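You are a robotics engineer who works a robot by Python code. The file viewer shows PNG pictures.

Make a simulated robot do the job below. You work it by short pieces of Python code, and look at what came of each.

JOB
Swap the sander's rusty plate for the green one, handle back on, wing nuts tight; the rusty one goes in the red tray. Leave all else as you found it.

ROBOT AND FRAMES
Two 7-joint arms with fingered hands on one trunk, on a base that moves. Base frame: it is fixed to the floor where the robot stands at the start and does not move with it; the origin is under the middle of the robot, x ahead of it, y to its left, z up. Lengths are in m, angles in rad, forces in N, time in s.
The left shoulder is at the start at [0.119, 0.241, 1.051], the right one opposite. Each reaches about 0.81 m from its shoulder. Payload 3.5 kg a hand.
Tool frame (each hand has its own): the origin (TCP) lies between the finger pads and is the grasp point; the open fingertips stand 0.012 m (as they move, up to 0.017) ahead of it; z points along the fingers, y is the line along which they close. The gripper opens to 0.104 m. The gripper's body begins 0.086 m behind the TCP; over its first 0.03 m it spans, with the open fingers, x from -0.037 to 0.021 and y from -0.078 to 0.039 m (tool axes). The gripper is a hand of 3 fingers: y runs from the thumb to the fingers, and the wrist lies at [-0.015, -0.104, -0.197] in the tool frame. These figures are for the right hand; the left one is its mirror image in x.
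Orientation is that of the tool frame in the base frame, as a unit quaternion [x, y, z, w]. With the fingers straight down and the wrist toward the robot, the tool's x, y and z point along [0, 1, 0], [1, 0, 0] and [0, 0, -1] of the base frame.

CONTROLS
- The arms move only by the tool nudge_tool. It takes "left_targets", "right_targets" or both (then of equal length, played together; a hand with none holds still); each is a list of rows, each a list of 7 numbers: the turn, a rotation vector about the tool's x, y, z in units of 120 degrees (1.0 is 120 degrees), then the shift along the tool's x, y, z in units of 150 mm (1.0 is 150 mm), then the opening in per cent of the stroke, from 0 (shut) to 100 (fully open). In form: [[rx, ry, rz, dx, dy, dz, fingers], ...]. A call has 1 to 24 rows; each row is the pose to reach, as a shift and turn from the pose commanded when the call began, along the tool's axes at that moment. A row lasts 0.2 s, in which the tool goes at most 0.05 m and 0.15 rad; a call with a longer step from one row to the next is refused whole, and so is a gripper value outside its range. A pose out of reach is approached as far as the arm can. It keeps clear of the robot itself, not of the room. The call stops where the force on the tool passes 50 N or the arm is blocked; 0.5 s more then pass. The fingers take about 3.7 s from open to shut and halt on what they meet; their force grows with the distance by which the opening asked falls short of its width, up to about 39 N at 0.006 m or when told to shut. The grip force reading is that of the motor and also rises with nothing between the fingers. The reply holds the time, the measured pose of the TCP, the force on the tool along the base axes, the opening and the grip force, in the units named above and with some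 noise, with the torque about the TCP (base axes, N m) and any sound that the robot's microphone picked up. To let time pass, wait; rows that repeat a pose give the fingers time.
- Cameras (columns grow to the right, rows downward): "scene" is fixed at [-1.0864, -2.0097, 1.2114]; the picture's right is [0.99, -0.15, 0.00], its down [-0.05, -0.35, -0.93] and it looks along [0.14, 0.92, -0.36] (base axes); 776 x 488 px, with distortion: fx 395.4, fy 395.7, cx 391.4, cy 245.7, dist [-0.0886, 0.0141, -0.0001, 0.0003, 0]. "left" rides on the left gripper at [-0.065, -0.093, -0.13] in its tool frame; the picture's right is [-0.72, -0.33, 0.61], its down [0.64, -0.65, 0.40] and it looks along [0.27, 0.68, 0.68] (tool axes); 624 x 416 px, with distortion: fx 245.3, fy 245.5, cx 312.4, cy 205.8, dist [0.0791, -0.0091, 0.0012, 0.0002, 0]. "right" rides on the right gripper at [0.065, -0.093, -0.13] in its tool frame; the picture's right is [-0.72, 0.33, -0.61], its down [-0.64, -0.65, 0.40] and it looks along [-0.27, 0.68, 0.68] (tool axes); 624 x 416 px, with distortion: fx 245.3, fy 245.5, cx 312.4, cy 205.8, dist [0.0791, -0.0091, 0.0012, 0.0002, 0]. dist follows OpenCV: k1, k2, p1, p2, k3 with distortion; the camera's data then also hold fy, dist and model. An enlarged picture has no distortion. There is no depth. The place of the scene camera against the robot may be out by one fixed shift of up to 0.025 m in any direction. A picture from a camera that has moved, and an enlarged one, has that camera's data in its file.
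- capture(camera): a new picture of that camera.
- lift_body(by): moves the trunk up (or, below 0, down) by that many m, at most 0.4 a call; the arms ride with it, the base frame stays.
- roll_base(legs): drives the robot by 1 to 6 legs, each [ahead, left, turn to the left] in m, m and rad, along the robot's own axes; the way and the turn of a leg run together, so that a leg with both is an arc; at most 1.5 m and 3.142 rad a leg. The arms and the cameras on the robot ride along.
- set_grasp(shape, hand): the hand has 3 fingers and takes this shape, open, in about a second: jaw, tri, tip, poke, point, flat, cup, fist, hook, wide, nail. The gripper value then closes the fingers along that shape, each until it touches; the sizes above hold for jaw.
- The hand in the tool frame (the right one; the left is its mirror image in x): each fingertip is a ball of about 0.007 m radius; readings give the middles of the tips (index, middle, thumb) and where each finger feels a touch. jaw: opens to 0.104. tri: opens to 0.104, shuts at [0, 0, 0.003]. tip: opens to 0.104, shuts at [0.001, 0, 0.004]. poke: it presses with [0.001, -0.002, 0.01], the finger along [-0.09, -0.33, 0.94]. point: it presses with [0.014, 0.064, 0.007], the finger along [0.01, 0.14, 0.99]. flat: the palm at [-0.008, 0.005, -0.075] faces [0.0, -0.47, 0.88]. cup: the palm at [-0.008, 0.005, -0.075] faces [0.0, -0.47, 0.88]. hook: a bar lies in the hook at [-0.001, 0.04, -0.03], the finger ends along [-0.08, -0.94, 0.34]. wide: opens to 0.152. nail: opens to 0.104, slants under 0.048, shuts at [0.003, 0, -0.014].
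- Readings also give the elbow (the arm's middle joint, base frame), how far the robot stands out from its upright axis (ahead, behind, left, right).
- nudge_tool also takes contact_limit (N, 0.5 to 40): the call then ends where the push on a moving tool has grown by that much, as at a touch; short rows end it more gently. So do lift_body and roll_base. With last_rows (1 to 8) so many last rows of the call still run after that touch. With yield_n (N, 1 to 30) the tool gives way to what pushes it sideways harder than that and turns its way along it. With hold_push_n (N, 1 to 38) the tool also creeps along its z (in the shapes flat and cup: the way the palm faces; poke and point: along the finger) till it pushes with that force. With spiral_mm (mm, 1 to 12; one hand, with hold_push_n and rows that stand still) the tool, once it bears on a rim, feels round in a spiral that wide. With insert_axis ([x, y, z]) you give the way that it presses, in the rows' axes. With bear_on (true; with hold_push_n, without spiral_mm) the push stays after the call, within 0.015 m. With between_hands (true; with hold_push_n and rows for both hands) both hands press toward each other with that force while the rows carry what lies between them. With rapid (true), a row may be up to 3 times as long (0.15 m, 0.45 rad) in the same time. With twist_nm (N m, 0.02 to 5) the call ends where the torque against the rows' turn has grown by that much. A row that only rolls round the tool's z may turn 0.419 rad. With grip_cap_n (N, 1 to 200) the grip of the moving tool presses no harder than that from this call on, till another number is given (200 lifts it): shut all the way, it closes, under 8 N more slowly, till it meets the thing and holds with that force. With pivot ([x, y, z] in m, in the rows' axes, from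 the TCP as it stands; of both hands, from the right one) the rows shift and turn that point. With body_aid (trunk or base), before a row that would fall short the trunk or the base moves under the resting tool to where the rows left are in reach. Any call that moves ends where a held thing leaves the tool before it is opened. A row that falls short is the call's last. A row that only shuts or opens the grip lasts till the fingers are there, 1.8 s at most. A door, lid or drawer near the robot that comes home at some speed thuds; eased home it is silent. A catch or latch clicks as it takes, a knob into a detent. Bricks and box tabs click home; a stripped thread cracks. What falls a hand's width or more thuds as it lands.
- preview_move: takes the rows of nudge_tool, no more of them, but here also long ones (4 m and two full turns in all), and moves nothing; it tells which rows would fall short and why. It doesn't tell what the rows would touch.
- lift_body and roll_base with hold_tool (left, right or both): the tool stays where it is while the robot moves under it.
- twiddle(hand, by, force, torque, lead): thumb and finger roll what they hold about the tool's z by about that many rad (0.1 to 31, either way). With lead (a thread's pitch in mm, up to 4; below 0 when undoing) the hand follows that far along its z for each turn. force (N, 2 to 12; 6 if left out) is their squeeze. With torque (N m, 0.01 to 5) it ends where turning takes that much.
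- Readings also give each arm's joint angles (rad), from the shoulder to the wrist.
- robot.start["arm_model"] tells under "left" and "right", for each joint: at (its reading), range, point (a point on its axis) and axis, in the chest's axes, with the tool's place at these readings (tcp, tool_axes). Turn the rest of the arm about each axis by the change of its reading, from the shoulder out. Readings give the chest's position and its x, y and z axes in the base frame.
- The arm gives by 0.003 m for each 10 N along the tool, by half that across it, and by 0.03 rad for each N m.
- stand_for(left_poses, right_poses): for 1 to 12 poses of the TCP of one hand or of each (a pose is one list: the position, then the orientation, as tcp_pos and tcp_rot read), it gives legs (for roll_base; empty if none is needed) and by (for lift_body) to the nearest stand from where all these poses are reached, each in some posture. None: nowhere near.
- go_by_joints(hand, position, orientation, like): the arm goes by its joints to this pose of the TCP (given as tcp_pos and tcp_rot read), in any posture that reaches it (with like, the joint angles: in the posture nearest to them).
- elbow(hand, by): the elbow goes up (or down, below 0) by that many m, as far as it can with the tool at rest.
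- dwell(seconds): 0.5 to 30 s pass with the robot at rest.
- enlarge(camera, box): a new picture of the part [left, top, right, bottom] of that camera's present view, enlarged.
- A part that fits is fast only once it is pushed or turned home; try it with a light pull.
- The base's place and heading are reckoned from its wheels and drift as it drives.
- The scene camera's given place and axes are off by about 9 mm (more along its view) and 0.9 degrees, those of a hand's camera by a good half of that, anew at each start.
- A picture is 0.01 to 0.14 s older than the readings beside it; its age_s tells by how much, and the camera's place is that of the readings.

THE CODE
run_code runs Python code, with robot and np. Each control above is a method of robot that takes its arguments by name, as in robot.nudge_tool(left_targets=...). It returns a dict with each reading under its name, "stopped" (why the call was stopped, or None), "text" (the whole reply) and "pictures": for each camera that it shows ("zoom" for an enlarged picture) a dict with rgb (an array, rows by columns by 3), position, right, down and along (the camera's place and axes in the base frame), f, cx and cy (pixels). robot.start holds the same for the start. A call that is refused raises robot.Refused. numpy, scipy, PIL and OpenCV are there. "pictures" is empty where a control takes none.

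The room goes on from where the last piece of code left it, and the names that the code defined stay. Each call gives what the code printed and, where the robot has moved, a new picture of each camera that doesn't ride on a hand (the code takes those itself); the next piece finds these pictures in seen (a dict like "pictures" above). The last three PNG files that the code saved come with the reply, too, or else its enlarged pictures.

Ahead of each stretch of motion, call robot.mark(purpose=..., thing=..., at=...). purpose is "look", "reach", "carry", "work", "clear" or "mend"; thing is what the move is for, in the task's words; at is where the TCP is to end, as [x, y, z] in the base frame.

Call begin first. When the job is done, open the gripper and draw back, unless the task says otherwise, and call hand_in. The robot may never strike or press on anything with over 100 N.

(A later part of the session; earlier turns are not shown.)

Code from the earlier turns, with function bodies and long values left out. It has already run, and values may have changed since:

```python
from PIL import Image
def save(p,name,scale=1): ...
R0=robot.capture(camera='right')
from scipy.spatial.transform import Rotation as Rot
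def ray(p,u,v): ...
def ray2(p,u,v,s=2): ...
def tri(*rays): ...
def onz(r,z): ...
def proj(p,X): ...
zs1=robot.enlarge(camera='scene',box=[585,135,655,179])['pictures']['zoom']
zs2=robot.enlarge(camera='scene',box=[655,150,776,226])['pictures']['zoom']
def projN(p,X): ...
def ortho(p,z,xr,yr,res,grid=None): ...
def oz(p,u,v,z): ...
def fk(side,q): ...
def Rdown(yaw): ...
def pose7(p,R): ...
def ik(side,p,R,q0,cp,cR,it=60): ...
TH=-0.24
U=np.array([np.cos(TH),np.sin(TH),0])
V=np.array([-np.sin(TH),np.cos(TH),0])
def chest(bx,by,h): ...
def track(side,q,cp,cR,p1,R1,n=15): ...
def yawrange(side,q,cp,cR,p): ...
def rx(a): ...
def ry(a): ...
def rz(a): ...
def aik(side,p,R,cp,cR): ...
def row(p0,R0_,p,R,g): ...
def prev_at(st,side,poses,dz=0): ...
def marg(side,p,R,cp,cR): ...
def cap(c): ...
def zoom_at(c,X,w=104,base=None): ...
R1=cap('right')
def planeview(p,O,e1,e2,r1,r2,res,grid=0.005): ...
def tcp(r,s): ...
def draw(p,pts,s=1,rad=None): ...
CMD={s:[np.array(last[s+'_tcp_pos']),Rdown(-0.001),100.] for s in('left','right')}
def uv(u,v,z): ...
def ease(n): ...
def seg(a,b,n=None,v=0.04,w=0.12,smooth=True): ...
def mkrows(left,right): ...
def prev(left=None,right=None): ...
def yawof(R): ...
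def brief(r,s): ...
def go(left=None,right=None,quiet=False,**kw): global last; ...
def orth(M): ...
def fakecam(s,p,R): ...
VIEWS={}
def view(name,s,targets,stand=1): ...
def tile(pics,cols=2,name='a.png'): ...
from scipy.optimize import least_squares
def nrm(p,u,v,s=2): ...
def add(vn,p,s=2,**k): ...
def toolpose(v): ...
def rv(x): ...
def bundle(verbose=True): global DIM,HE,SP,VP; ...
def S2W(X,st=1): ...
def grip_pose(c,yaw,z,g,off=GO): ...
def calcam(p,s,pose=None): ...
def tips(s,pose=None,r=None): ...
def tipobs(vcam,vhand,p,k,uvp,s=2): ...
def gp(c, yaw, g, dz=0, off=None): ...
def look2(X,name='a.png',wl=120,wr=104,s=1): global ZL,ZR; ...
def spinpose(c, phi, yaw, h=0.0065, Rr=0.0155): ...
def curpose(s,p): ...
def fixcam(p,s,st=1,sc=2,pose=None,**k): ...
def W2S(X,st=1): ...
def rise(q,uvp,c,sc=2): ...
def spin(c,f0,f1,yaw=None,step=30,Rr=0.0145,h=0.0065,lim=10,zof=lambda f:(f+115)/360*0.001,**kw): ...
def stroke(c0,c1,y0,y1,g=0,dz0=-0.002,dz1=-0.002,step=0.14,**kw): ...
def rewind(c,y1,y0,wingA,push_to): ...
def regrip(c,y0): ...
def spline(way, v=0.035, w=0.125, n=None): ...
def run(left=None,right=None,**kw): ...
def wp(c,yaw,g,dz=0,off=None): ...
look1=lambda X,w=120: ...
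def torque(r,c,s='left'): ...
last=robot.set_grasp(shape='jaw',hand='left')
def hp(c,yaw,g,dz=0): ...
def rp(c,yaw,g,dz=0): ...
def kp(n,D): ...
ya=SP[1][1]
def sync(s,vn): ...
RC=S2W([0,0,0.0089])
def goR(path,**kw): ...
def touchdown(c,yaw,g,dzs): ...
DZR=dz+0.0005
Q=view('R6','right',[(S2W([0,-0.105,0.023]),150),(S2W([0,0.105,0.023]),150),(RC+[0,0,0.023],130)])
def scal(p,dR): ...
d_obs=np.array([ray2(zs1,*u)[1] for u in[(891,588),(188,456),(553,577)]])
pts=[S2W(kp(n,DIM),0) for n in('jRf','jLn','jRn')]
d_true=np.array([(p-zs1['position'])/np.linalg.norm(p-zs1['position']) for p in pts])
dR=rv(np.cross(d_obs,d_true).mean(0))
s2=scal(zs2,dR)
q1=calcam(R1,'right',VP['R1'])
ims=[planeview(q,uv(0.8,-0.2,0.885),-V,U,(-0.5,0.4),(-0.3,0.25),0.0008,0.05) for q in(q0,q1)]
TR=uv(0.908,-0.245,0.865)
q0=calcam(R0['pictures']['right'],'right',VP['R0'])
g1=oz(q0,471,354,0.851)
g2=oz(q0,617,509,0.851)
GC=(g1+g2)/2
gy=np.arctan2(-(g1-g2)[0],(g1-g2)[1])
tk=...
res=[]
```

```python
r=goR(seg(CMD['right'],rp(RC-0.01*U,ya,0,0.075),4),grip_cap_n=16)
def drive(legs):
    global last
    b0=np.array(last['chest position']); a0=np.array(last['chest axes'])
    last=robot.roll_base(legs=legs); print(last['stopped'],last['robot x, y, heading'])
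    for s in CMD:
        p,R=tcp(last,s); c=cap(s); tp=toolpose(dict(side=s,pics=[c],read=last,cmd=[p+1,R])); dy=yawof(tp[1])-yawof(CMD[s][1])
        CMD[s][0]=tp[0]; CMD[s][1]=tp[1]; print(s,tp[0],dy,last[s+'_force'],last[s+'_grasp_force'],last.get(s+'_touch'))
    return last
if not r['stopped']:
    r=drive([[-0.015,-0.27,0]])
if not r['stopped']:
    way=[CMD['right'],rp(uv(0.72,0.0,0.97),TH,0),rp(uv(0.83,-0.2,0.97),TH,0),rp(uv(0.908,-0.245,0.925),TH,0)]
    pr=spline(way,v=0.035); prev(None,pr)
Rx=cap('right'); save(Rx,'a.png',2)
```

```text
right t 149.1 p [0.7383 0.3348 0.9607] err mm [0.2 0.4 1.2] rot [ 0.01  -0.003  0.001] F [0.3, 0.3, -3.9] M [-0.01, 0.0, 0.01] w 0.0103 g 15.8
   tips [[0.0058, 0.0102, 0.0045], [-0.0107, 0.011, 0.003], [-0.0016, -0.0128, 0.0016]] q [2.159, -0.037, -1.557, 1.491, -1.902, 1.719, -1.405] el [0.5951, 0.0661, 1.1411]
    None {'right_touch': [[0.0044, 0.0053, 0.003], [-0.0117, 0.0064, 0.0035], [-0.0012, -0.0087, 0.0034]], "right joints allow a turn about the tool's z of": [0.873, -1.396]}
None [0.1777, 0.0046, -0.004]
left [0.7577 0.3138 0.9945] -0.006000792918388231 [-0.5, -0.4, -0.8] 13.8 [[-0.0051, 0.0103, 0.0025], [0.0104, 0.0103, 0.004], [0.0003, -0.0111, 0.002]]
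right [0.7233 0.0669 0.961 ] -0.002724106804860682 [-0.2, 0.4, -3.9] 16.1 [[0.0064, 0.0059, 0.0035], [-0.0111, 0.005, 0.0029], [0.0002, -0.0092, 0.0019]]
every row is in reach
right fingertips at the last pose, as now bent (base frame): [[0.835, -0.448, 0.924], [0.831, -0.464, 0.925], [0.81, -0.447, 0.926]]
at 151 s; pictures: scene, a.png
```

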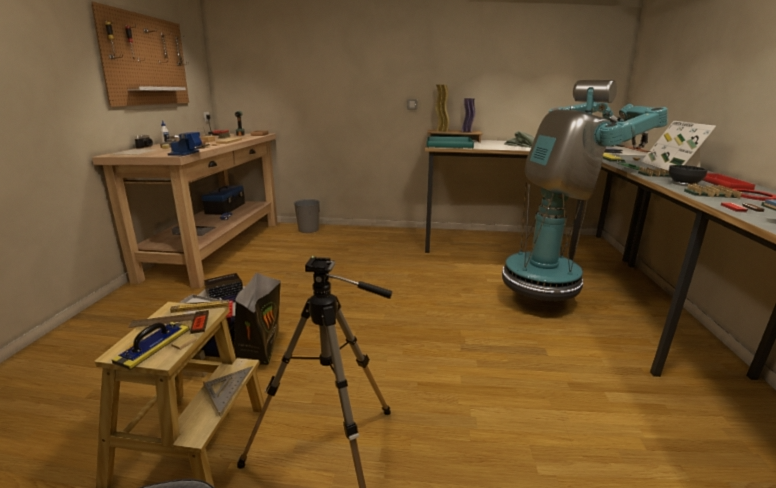

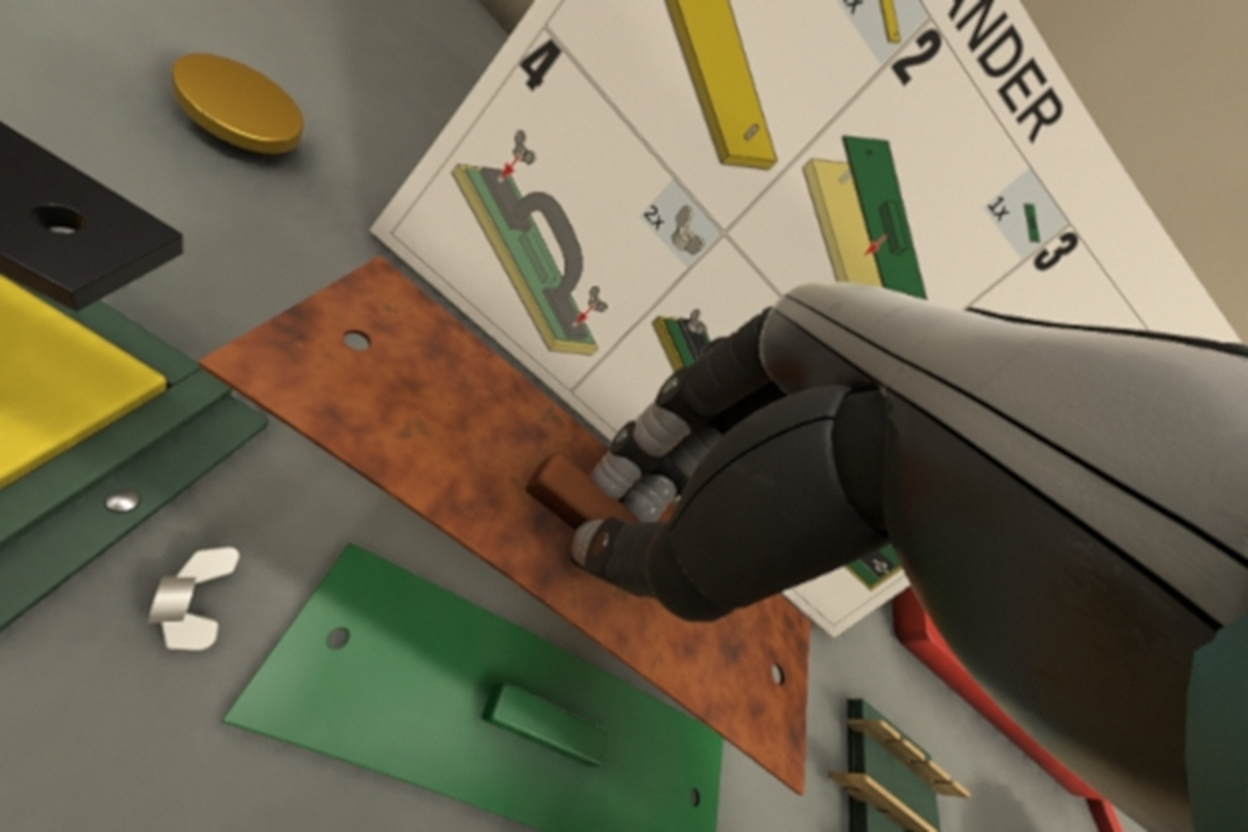

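```python
q=calcam(Rx,'right'); g1=oz(q,339,637,0.851); g2=oz(q,695,797,0.851); print(g1,g2,np.linalg.norm(g1-g2)); print('screw',oz(q,122,502,0.8561),S2W(kp('sR',DIM)))
for z in(0.875,): print([(np.round(p@U,3),np.round(p@V,3)) for p in[oz(q,*u,z) for u in[(900,635),(1095,795)]]])
p=oz(q,835,637,0.85); print('card',p@U,p@V)
Q7=view('R7','right',[(g1,120),(g2,120),(np.array([0.6862,0.1671,0.8559]),104),(S2W([0.02,-0.14,-0.017]),130)],2)
r=run(None,pr)
Rx=cap('right'); save(Rx,'a.png',2); save(zoom_at('scene',TR,110),'b.png',1.5); tile(Q7,2,'c.png')
```

```text
[0.6872 0.1144 0.851 ] [ 0.6567 -0.0784  0.851 ] 0.19511873422354298
screw [0.7119 0.1945 0.8561] [0.7114 0.1948 0.8561]
[(np.float64(0.823), np.float64(-0.082)), (np.float64(0.831), np.float64(-0.371))]
card 0.7996591427672581 -0.03662670253095623
right t 156.0 p [ 0.8242 -0.4518  0.9274] err mm [ 0.1  0.6 -1.2] rot [-0.001  0.002 -0.004] F [-0.2, -0.4, -3.3] M [0.05, -0.02, 0.03] w 0.01 g 16.0
   tips [[0.0058, 0.0102, 0.0045], [-0.0116, 0.0109, 0.0041], [-0.0004, -0.0131, 0.0019]] q [1.998, 1.112, -1.531, 1.412, -1.876, 1.197, -2.564] el [0.4499, -0.4976, 1.0773]
    None {'right_touch': [[0.0056, 0.0055, 0.0036], [-0.0117, 0.0066, 0.0031], [0.0004, -0.0086, 0.0029]], "right joints allow a turn about the tool's z of": [1.745, -0.175]}
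at 156 s; pictures: scene, a.png, b.png, c.png
```

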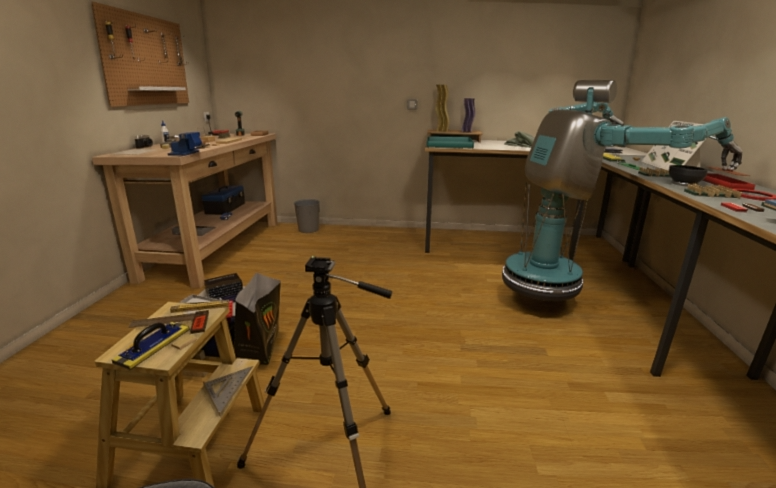

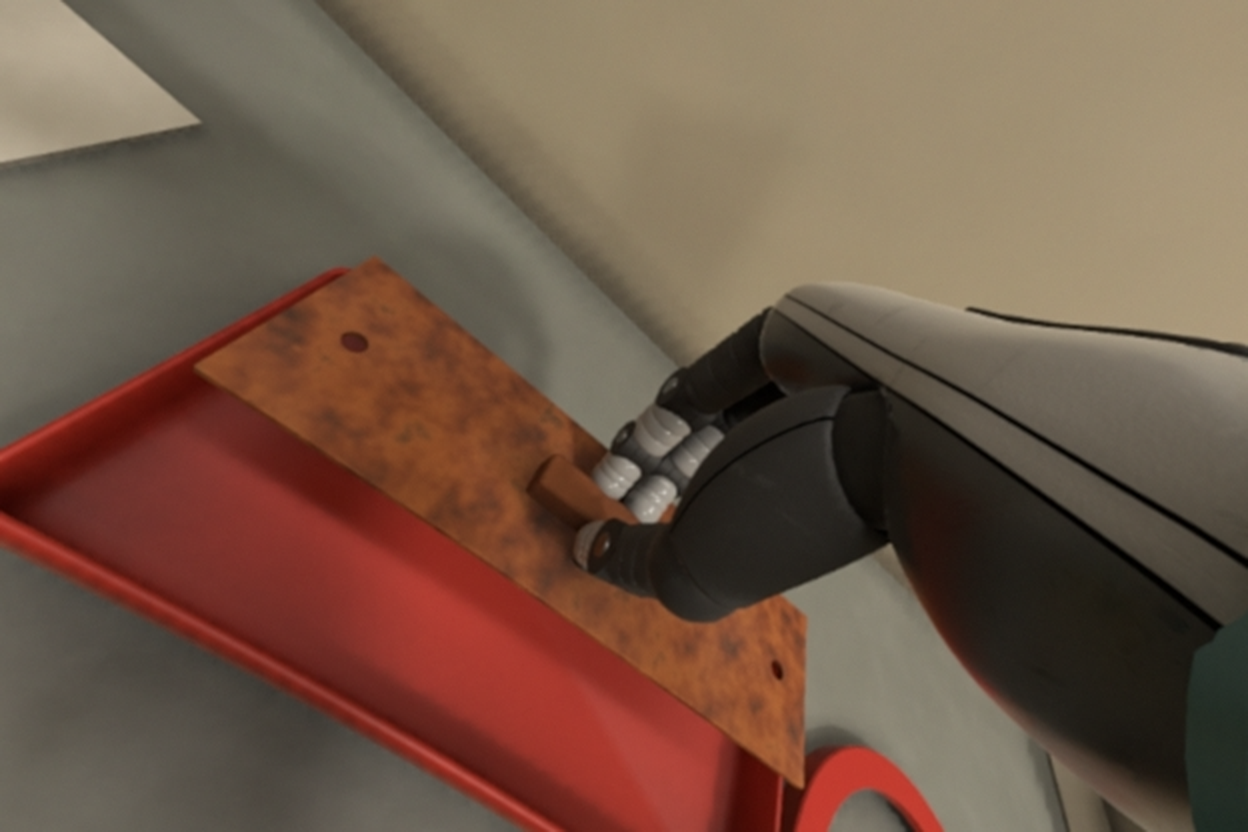

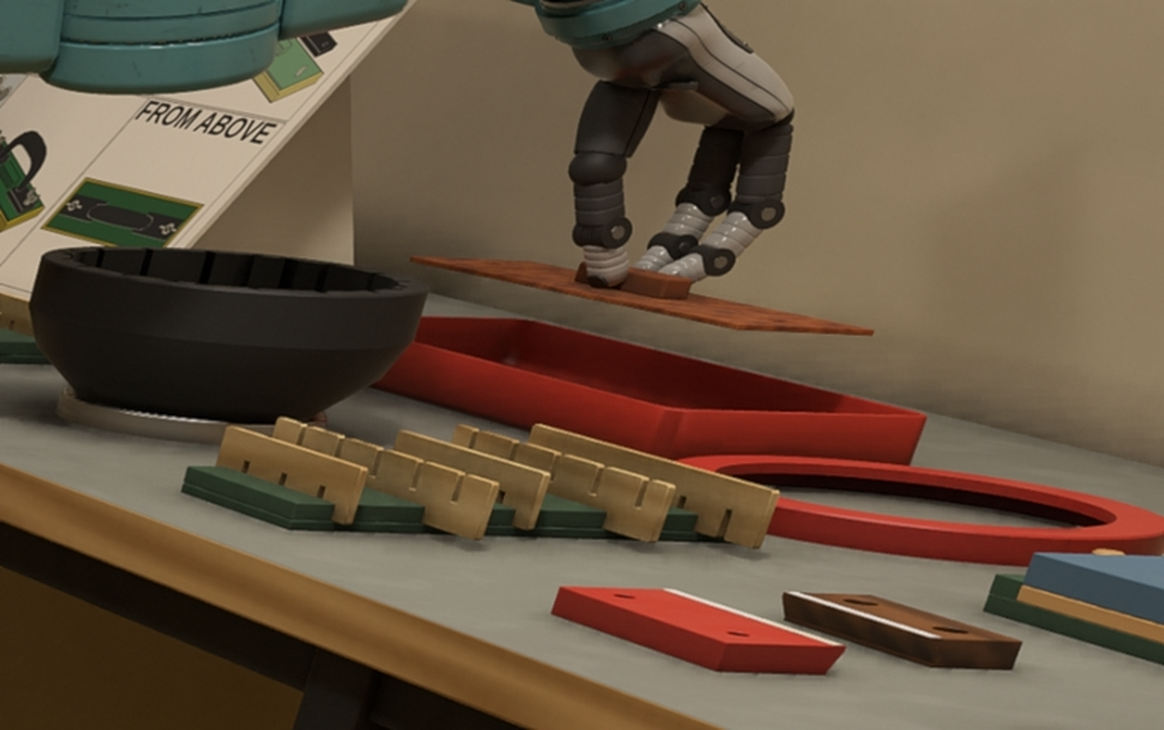

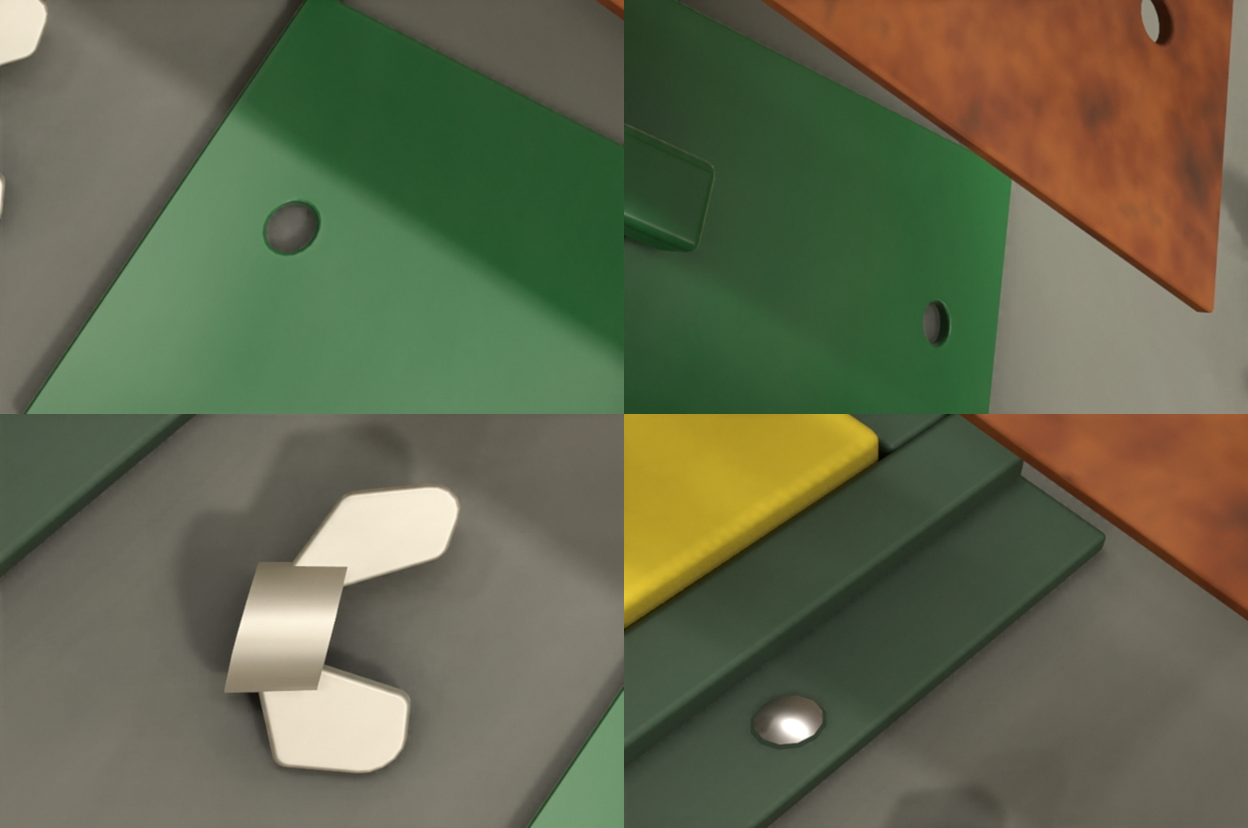

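```python
q=calcam(Rx,'right')
def UV(p): return (round(float(p@U),3),round(float(p@V),3))
print('rim',[UV(oz(q,*u,0.879)) for u in[(338,268),(0,457),(0,520),(550,826),(781,790)]])
print('floor',[UV(oz(q,*u,0.852)) for u in[(200,385),(25,500),(740,752),(730,825)]])
```

```text
rim [(0.95, -0.116), (0.848, -0.115), (0.838, -0.126), (0.835, -0.288), (0.884, -0.393)]
floor [(0.896, -0.116), (0.847, -0.117), (0.898, -0.395), (0.87, -0.394)]
at 156 s; pictures: none, as the robot has not moved
```

```python
TC=uv(0.897,-0.254,0.8625)
r=goR(spline([CMD['right'],rp(TC,TH-0.01,0,0.035),rp(TC,TH-0.01,0,0.008)],v=0.015))
r=goR([rp(TC,TH-0.01,0,d) for d in(0.005,0.003,0.0015,0,-0.0015,-0.003,-0.0045)],contact_limit=3)
print(r['stopped']); save(cap('right'),'a.png',1.5)
```

```text
right t 157.4 p [ 0.8099 -0.456   0.8729] err mm [-1.4  2.5 -1.2] rot [-0.    -0.003 -0.004] F [-0.3, 0.7, -3.8] M [-0.02, 0.04, -0.03] w 0.01 g 16.0
   tips [[0.0058, 0.0102, 0.0045], [-0.0116, 0.0109, 0.0041], [-0.0004, -0.0131, 0.0019]] q [1.892, 1.182, -1.56, 1.508, -1.941, 1.086, -2.48] el [0.432, -0.5055, 1.0559]
    None {'right_touch': [[0.0059, 0.0059, 0.0039], [-0.011, 0.0063, 0.0043], [-0.0002, -0.0083, 0.0032]], "right joints allow a turn about the tool's z of": [1.92, -0.349]}
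right t 158.8 p [ 0.811  -0.4568  0.8688] err mm [-0.3  1.7  7.2] rot [-0.    -0.003 -0.001] F [-0.1, 0.9, -2.4] M [0.0, -0.06, -0.04] w 0.01 g 16.1
   tips [[0.0058, 0.0102, 0.0045], [-0.0111, 0.0101, 0.0042], [0.0003, -0.0139, 0.0024]] q [1.883, 1.182, -1.56, 1.506, -1.944, 1.077, -2.478] el [0.4311, -0.5074, 1.0563]
    stopped in row 4 (right hand): the force on the tool changed by as much as was asked; the commanded pose now lies on the row's line, as far along as the tool got {'right_touch': [[0.0063, 0.005, 0.0039], [-0.0102, 0.0057, 0.0038], [0.0006, -0.009, 0.0019]], "right joints allow a turn about the tool's z of": [1.92, -0.349], 'stopped in row 4 (right hand)': "the force on the tool changed by as much as was asked; the commanded pose now lies on the row's line, as far along as the tool got"}
stopped in row 4 (right hand): the force on the tool changed by as much as was asked; the commanded pose now lies on the row's line, as far along as the tool got
at 159 s; pictures: scene, a.png
```

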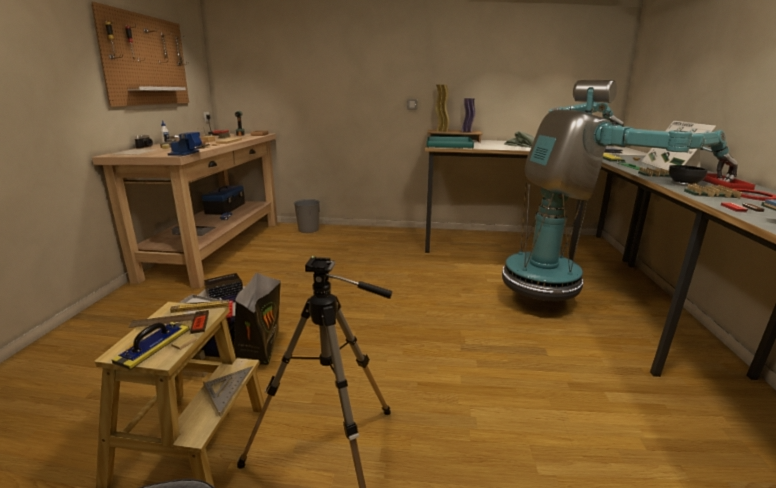

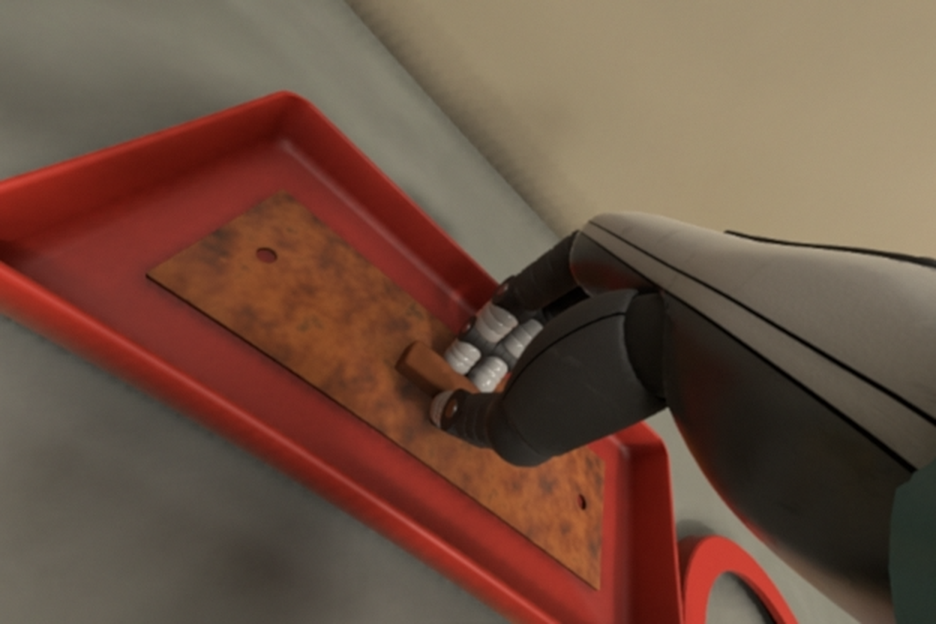

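```python
tp=toolpose(VIEWS['R7'])
for z in(0.851,0.852):
    g1=onz(ray(calcam(Q7[0],'right',tp),292,227),z); g2=onz(ray(calcam(Q7[1],'right',tp),312,324),z); GC=(g1+g2)/2; gy=np.arctan2(-(g1-g2)[0],(g1-g2)[1]); print(z,np.linalg.norm(g1-g2),GC,gy)
GC[2]=0.8512+0.0089
robot.mark(purpose='clear',thing='rusty plate',at=list(map(float,TC+[0,0,0.07])))
p,R,_=CMD['right']; r=goR([[p-[0,0,0.0007],R,0],[p-[0,0,0.0007],R,24],[p-[0,0,0.0007],R,24]])
robot.mark(purpose='reach',thing='green plate',at=list(map(float,rp(GC,gy,0)[0])))
way=[CMD['right'],rp(TC,TH,24,0.065),rp(uv(0.80,-0.16,0.965),TH,24),rp(uv(0.67,0.10,0.945),gy,24),rp(GC,gy,24,0.025)]
pr=spline(way,v=0.038)
r=goR(pr[:5],quiet=True); TRAYPIC=cap('right'); r=run(None,pr[5:])
Q=view('R8','right',[(g2,150),(g1,150),(GC,130)],2); tile(Q+[TRAYPIC])
```

```text
0.851 0.195094619956441 [0.671 0.018 0.851] -0.15865968794835034
0.852 0.19427413969169796 [0.6709 0.0186 0.852 ] -0.15865968794835036
right t 160.7 p [ 0.81   -0.4565  0.8679] err mm [-1.   0.3 -0.2] rot [ 0.     0.    -0.004] F [-1.3, 0.4, 0.5] M [-0.02, 0.0, 0.01] w 0.024 g 0.0
   tips [[0.0055, 0.0141, 0.0022], [-0.0107, 0.0152, 0.0016], [0.0005, -0.0118, 0.0002]] q [1.88, 1.182, -1.562, 1.508, -1.944, 1.075, -2.477] el [0.4337, -0.5064, 1.0547]
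    None {'right_mean force': [-0.51, 0.32, 1.78], 'right_touch': [[0.0063, 0.0082, 0.0017], [-0.0111, 0.0087, 0.0023], [0.0013, -0.0046, 0.0004]], "right joints allow a turn about the tool's z of": [1.92, -0.349]}
right t 165.4 p [0.67   0.0192 0.8877] err mm [-1.2 -0.9 -1. ] rot [-0.003  0.    -0.001] F [0.4, -0.1, -0.1] M [0.04, -0.04, 0.01] w 0.0243 g 0.0
   tips [[0.0056, 0.0201, 0.0043], [-0.011, 0.0198, 0.0032], [0.0003, -0.0213, 0.0032]] q [2.007, 0.159, -1.595, 1.939, -2.035, 1.74, -1.248] el [0.5914, -0.2534, 1.0953]
    None {"right joints allow a turn about the tool's z of": [5.061, -1.396]}
at 165 s; pictures: scene, a.png
```

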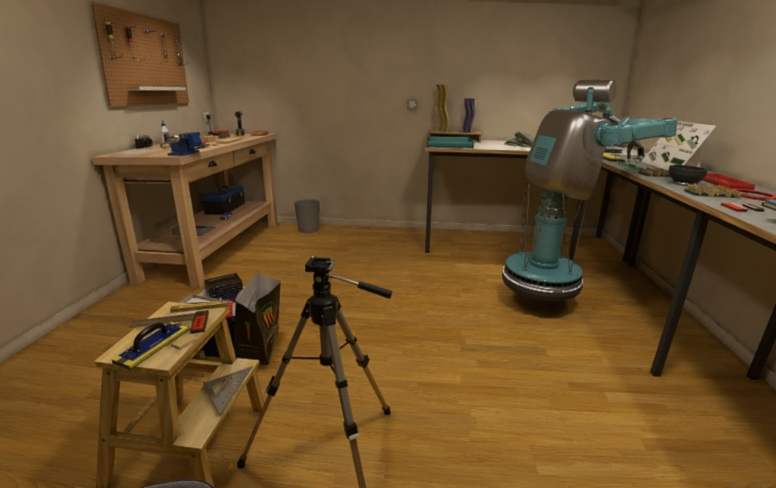

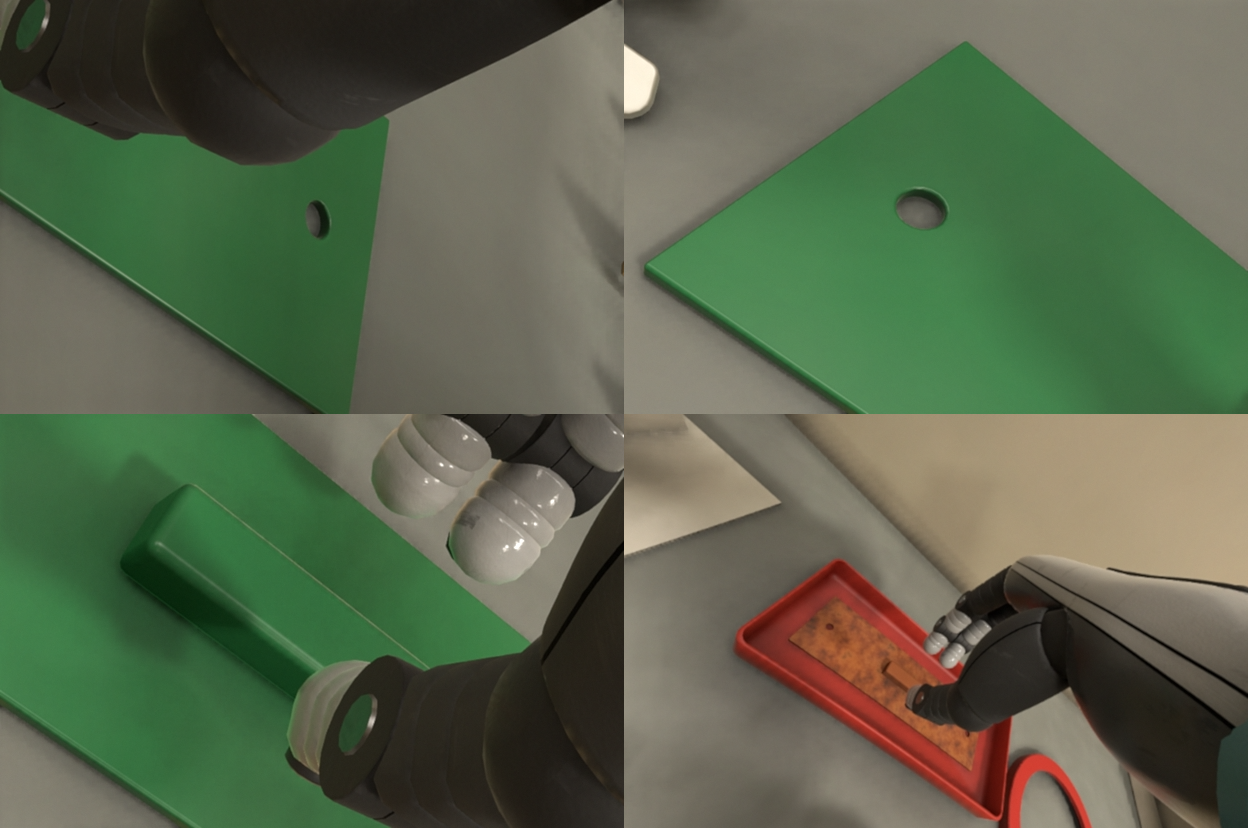

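```python
def pnp(s,obs,R0_,t0,rsig=1.0):
    # obs: (picture, pixel, scale, model point); pose of the model in the tool frame
    def f(x):
        out=[]
        for p,m,sc,X in obs:
            Y=HE[s][1].T@(rv(x[3:])@R0_@np.array(X)+t0+x[:3]-HE[s][0]); out.append((Y[:2]/Y[2]-nrm(p,*m,sc))*p['f']/0.8)
        return np.r_[np.concatenate(out),x[3:]/rsig]
    r=least_squares(f,np.zeros(6),x_scale=0.001); print('  pnp res px',np.round(r.fun[:-3]*0.8,1))
    return t0+r.x[:3],rv(r.x[3:])@R0_
K=lambda n: kp(n,DIM)
R5=VIEWS['R5']['pics']; RD=Rdown(0).T
t5,M5=pnp('right',[(R5[0],(357,92),1,K('pRf')),(R5[0],(290,199),1,K('hR')),(R5[1],(381,72),1,K('pLf')),(R5[1],(32,304),1,K('pLn')),(R5[1],(336,250),1,K('hL'))],RD,np.array([0,0,0.0125]))
print('rusty in hand',t5,Rot.from_matrix(M5@RD.T).as_rotvec())
t8,M8=pnp('right',[(Q[0],(389,121),1,K('pRf')),(Q[0],(318,219),1,K('hR')),(Q[1],(343,41),1,K('pLf')),(Q[1],(23,264),1,K('pLn')),(Q[1],(297,208),1,K('hL'))],RD,np.array([0,0,0.0375]))
print('green',t8,Rot.from_matrix(M8@RD.T).as_rotvec())
tp=toolpose(VIEWS['R8']); GW=tp[0]+tp[1]@t8; MW=tp[1]@M8; gy=np.arctan2(-MW[0,1],MW[1,1]); print(GW,gy,MW[:,2])
```

```text
pnp res px [ 0.3 -1.6 -0.5  0.9  1.3  0.6 -1.  -0.6  0.2  0.6]
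rusty in hand [-0.0016 -0.0008  0.0131] [-0.0039 -0.0101  0.0028]
  pnp res px [ 0.5 -0.7 -0.6  0.3  0.2  0.5 -0.7 -0.3  0.8  0.2]
green [0.0009 0.0017 0.0366] [-0.0001 -0.0005  0.0018]
[0.6717 0.0189 0.8513] -0.1606407752703671 [0.001  0.0028 1.    ]
at 165 s; pictures: none, as the robot has not moved
```

```python
sync('right','R8'); GC=GW+[0,0,0.0089]
r=goR(seg(CMD['right'],rp(GC,gy,22,0.0015),3),contact_limit=4)
dz=touchdown(GC,gy,22,[0.0004,-0.0003,-0.001,-0.0017]); DZG=dz+0.0003
r=goR([rp(GC,gy,0,DZG)]*4,grip_cap_n=15)
def platepics(vn,st):
    p,R=tcp(last,'right'); c=p+R@np.array([-0.0015,0,0.013])
    return view(vn,'right',[(c-0.105*R[:,0],150),(c+0.105*R[:,0],150),(p,130)],st)
Q=platepics('R9',2); tile(Q)
```

```text
right t 167.3 p [0.6728 0.0202 0.8675] err mm [ 0.8 -0.2  2.2] rot [-0.001  0.002  0.002] F [-0.1, 0.2, 0.2] M [0.01, 0.01, 0.01] w 0.0222 g 0.0
   tips [[0.0058, 0.0193, 0.0034], [-0.0109, 0.0197, 0.0035], [-0.0002, -0.0189, 0.0038]] q [1.972, 0.155, -1.635, 1.934, -2.084, 1.712, -1.234] el [0.5933, -0.2535, 1.0839]
    None {"right joints allow a turn about the tool's z of": [5.061, -1.396]}
0.0004 [0.6728, 0.0227, 0.8664] [0.3, -0.9, 1.0] None
-0.0003 [0.6729, 0.0227, 0.8663] [0.0, -0.1, 2.0] [[0.0099, 0.0201, 0.0121], None, [0.0035, -0.0226, 0.0114]]
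right t 170.0 p [0.6729 0.0227 0.866 ] err mm [0.9 2.3 2.2] rot [-0.001  0.002  0.002] F [0.2, 0.0, 0.9] M [0.0, -0.01, -0.01] w 0.0089 g 14.6
   tips [[0.0059, 0.01, 0.0043], [-0.0103, 0.0102, 0.0048], [0.0003, -0.0122, 0.0028]] q [1.97, 0.15, -1.639, 1.929, -2.086, 1.709, -1.234] el [0.5941, -0.2535, 1.0838]
    None {'right_mean force': [-1.14, -0.2, 0.11], 'right_touch': [[0.0057, 0.0047, 0.0043], [-0.0102, 0.005, 0.0044], [0.0007, -0.0089, 0.003]], "right joints allow a turn about the tool's z of": [5.061, -1.396]}
at 170 s; pictures: scene, a.png
```

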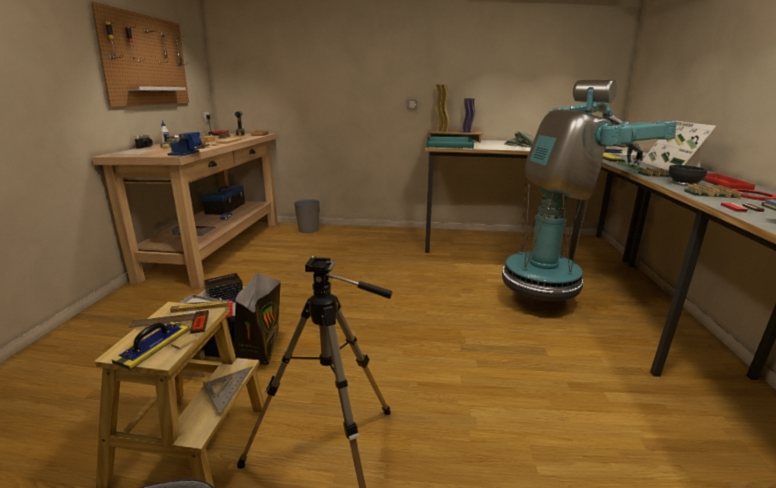

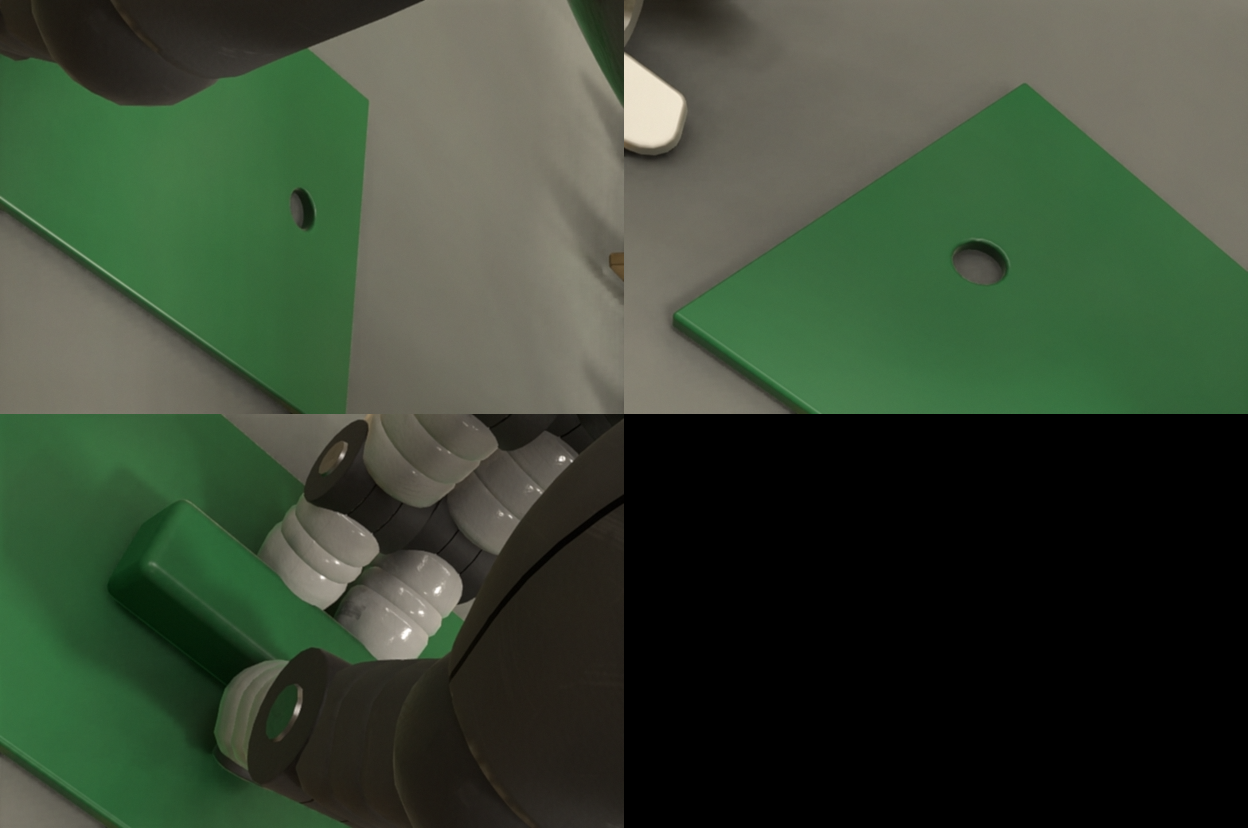

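```python
CMD['right'][0]=CMD['right'][0]+[0.0007,0.0015,0.0015]
robot.mark(purpose='carry',thing='green plate',at=list(map(float,rp(RC,ya,0)[0])))
p,R,_=CMD['right']; r=goR([[p+[0,0,d],R,0] for d in(0.003,0.01,0.02)])
if not r['stopped'] and r['right_force'][2]<-2:
    r=goR(spline([CMD['right'],[p+[0.01,0,0.055],R,0],rp(S2W([0.012,-0.015,0.0089])-[0.015,0.27,0],ya,0,0.085)],v=0.025))
    if not r['stopped']: r=drive([[0.015,0.27,0]])
Q=platepics('R10',3); Q+= [zoom_at('right',S2W([-0.02,-0.11,0]),130),zoom_at('right',S2W([-0.015,0.115,0]),190)]; VIEWS['R10']['pics']=Q
P=view('L11','left',[(S2W([0,0.1,0]),170)],3)
tile([Q[0],Q[1],VIEWS['R10']['full'],P[0]]); save(Q[3],'b.png',2); save(Q[4],'c.png',2)
```

```text
right t 171.0 p [0.6726 0.0216 0.885 ] err mm [-0.1 -0.3 -0.3] rot [-0.001  0.002  0.002] F [0.1, 0.5, -3.8] M [-0.01, -0.01, -0.01] w 0.0089 g 14.7
   tips [[0.0059, 0.01, 0.0043], [-0.0096, 0.0111, 0.0036], [0.0003, -0.0122, 0.0028]] q [2.004, 0.154, -1.602, 1.927, -2.044, 1.73, -1.251] el [0.5905, -0.2554, 1.0966]
    None {'right_touch': [[0.0062, 0.0057, 0.0036], [-0.0105, 0.0067, 0.0039], [0.0006, -0.0086, 0.0029]], "right joints allow a turn about the tool's z of": [5.061, -1.396]}
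right t 172.8 p [0.7422 0.045  0.9687] err mm [ 1.6  0.5 -0.8] rot [ 0.004 -0.005  0.001] F [0.1, -0.4, -4.1] M [0.01, -0.03, 0.0] w 0.0089 g 14.7
   tips [[0.0059, 0.01, 0.0043], [-0.0096, 0.0111, 0.0036], [0.0003, -0.0122, 0.0028]] q [2.131, 0.028, -1.515, 1.494, -1.946, 1.733, -1.484] el [0.5819, -0.2146, 1.1362]
    None {'right_touch': [[0.0064, 0.0056, 0.0039], [-0.0091, 0.006, 0.0046], [0.0002, -0.008, 0.0032]], "right joints allow a turn about the tool's z of": [0.873, -1.222]}
None [0.1877, 0.2749, -0.004]
left [0.7751 0.5803 0.9931] -0.0034991029301896237 [-0.3, -0.1, -0.5] 14.3 [[-0.0059, 0.0101, 0.0028], [0.0106, 0.0105, 0.003], [-0.0002, -0.0109, 0.0032]]
right [0.7574 0.3097 0.9691] -0.0009667266838964128 [0.8, 0.2, -3.6] 15.4 [[0.0058, 0.0064, 0.0042], [-0.0096, 0.0061, 0.0035], [-0.0005, -0.0074, 0.0037]]
at 175 s; pictures: scene, a.png, b.png, c.png
```

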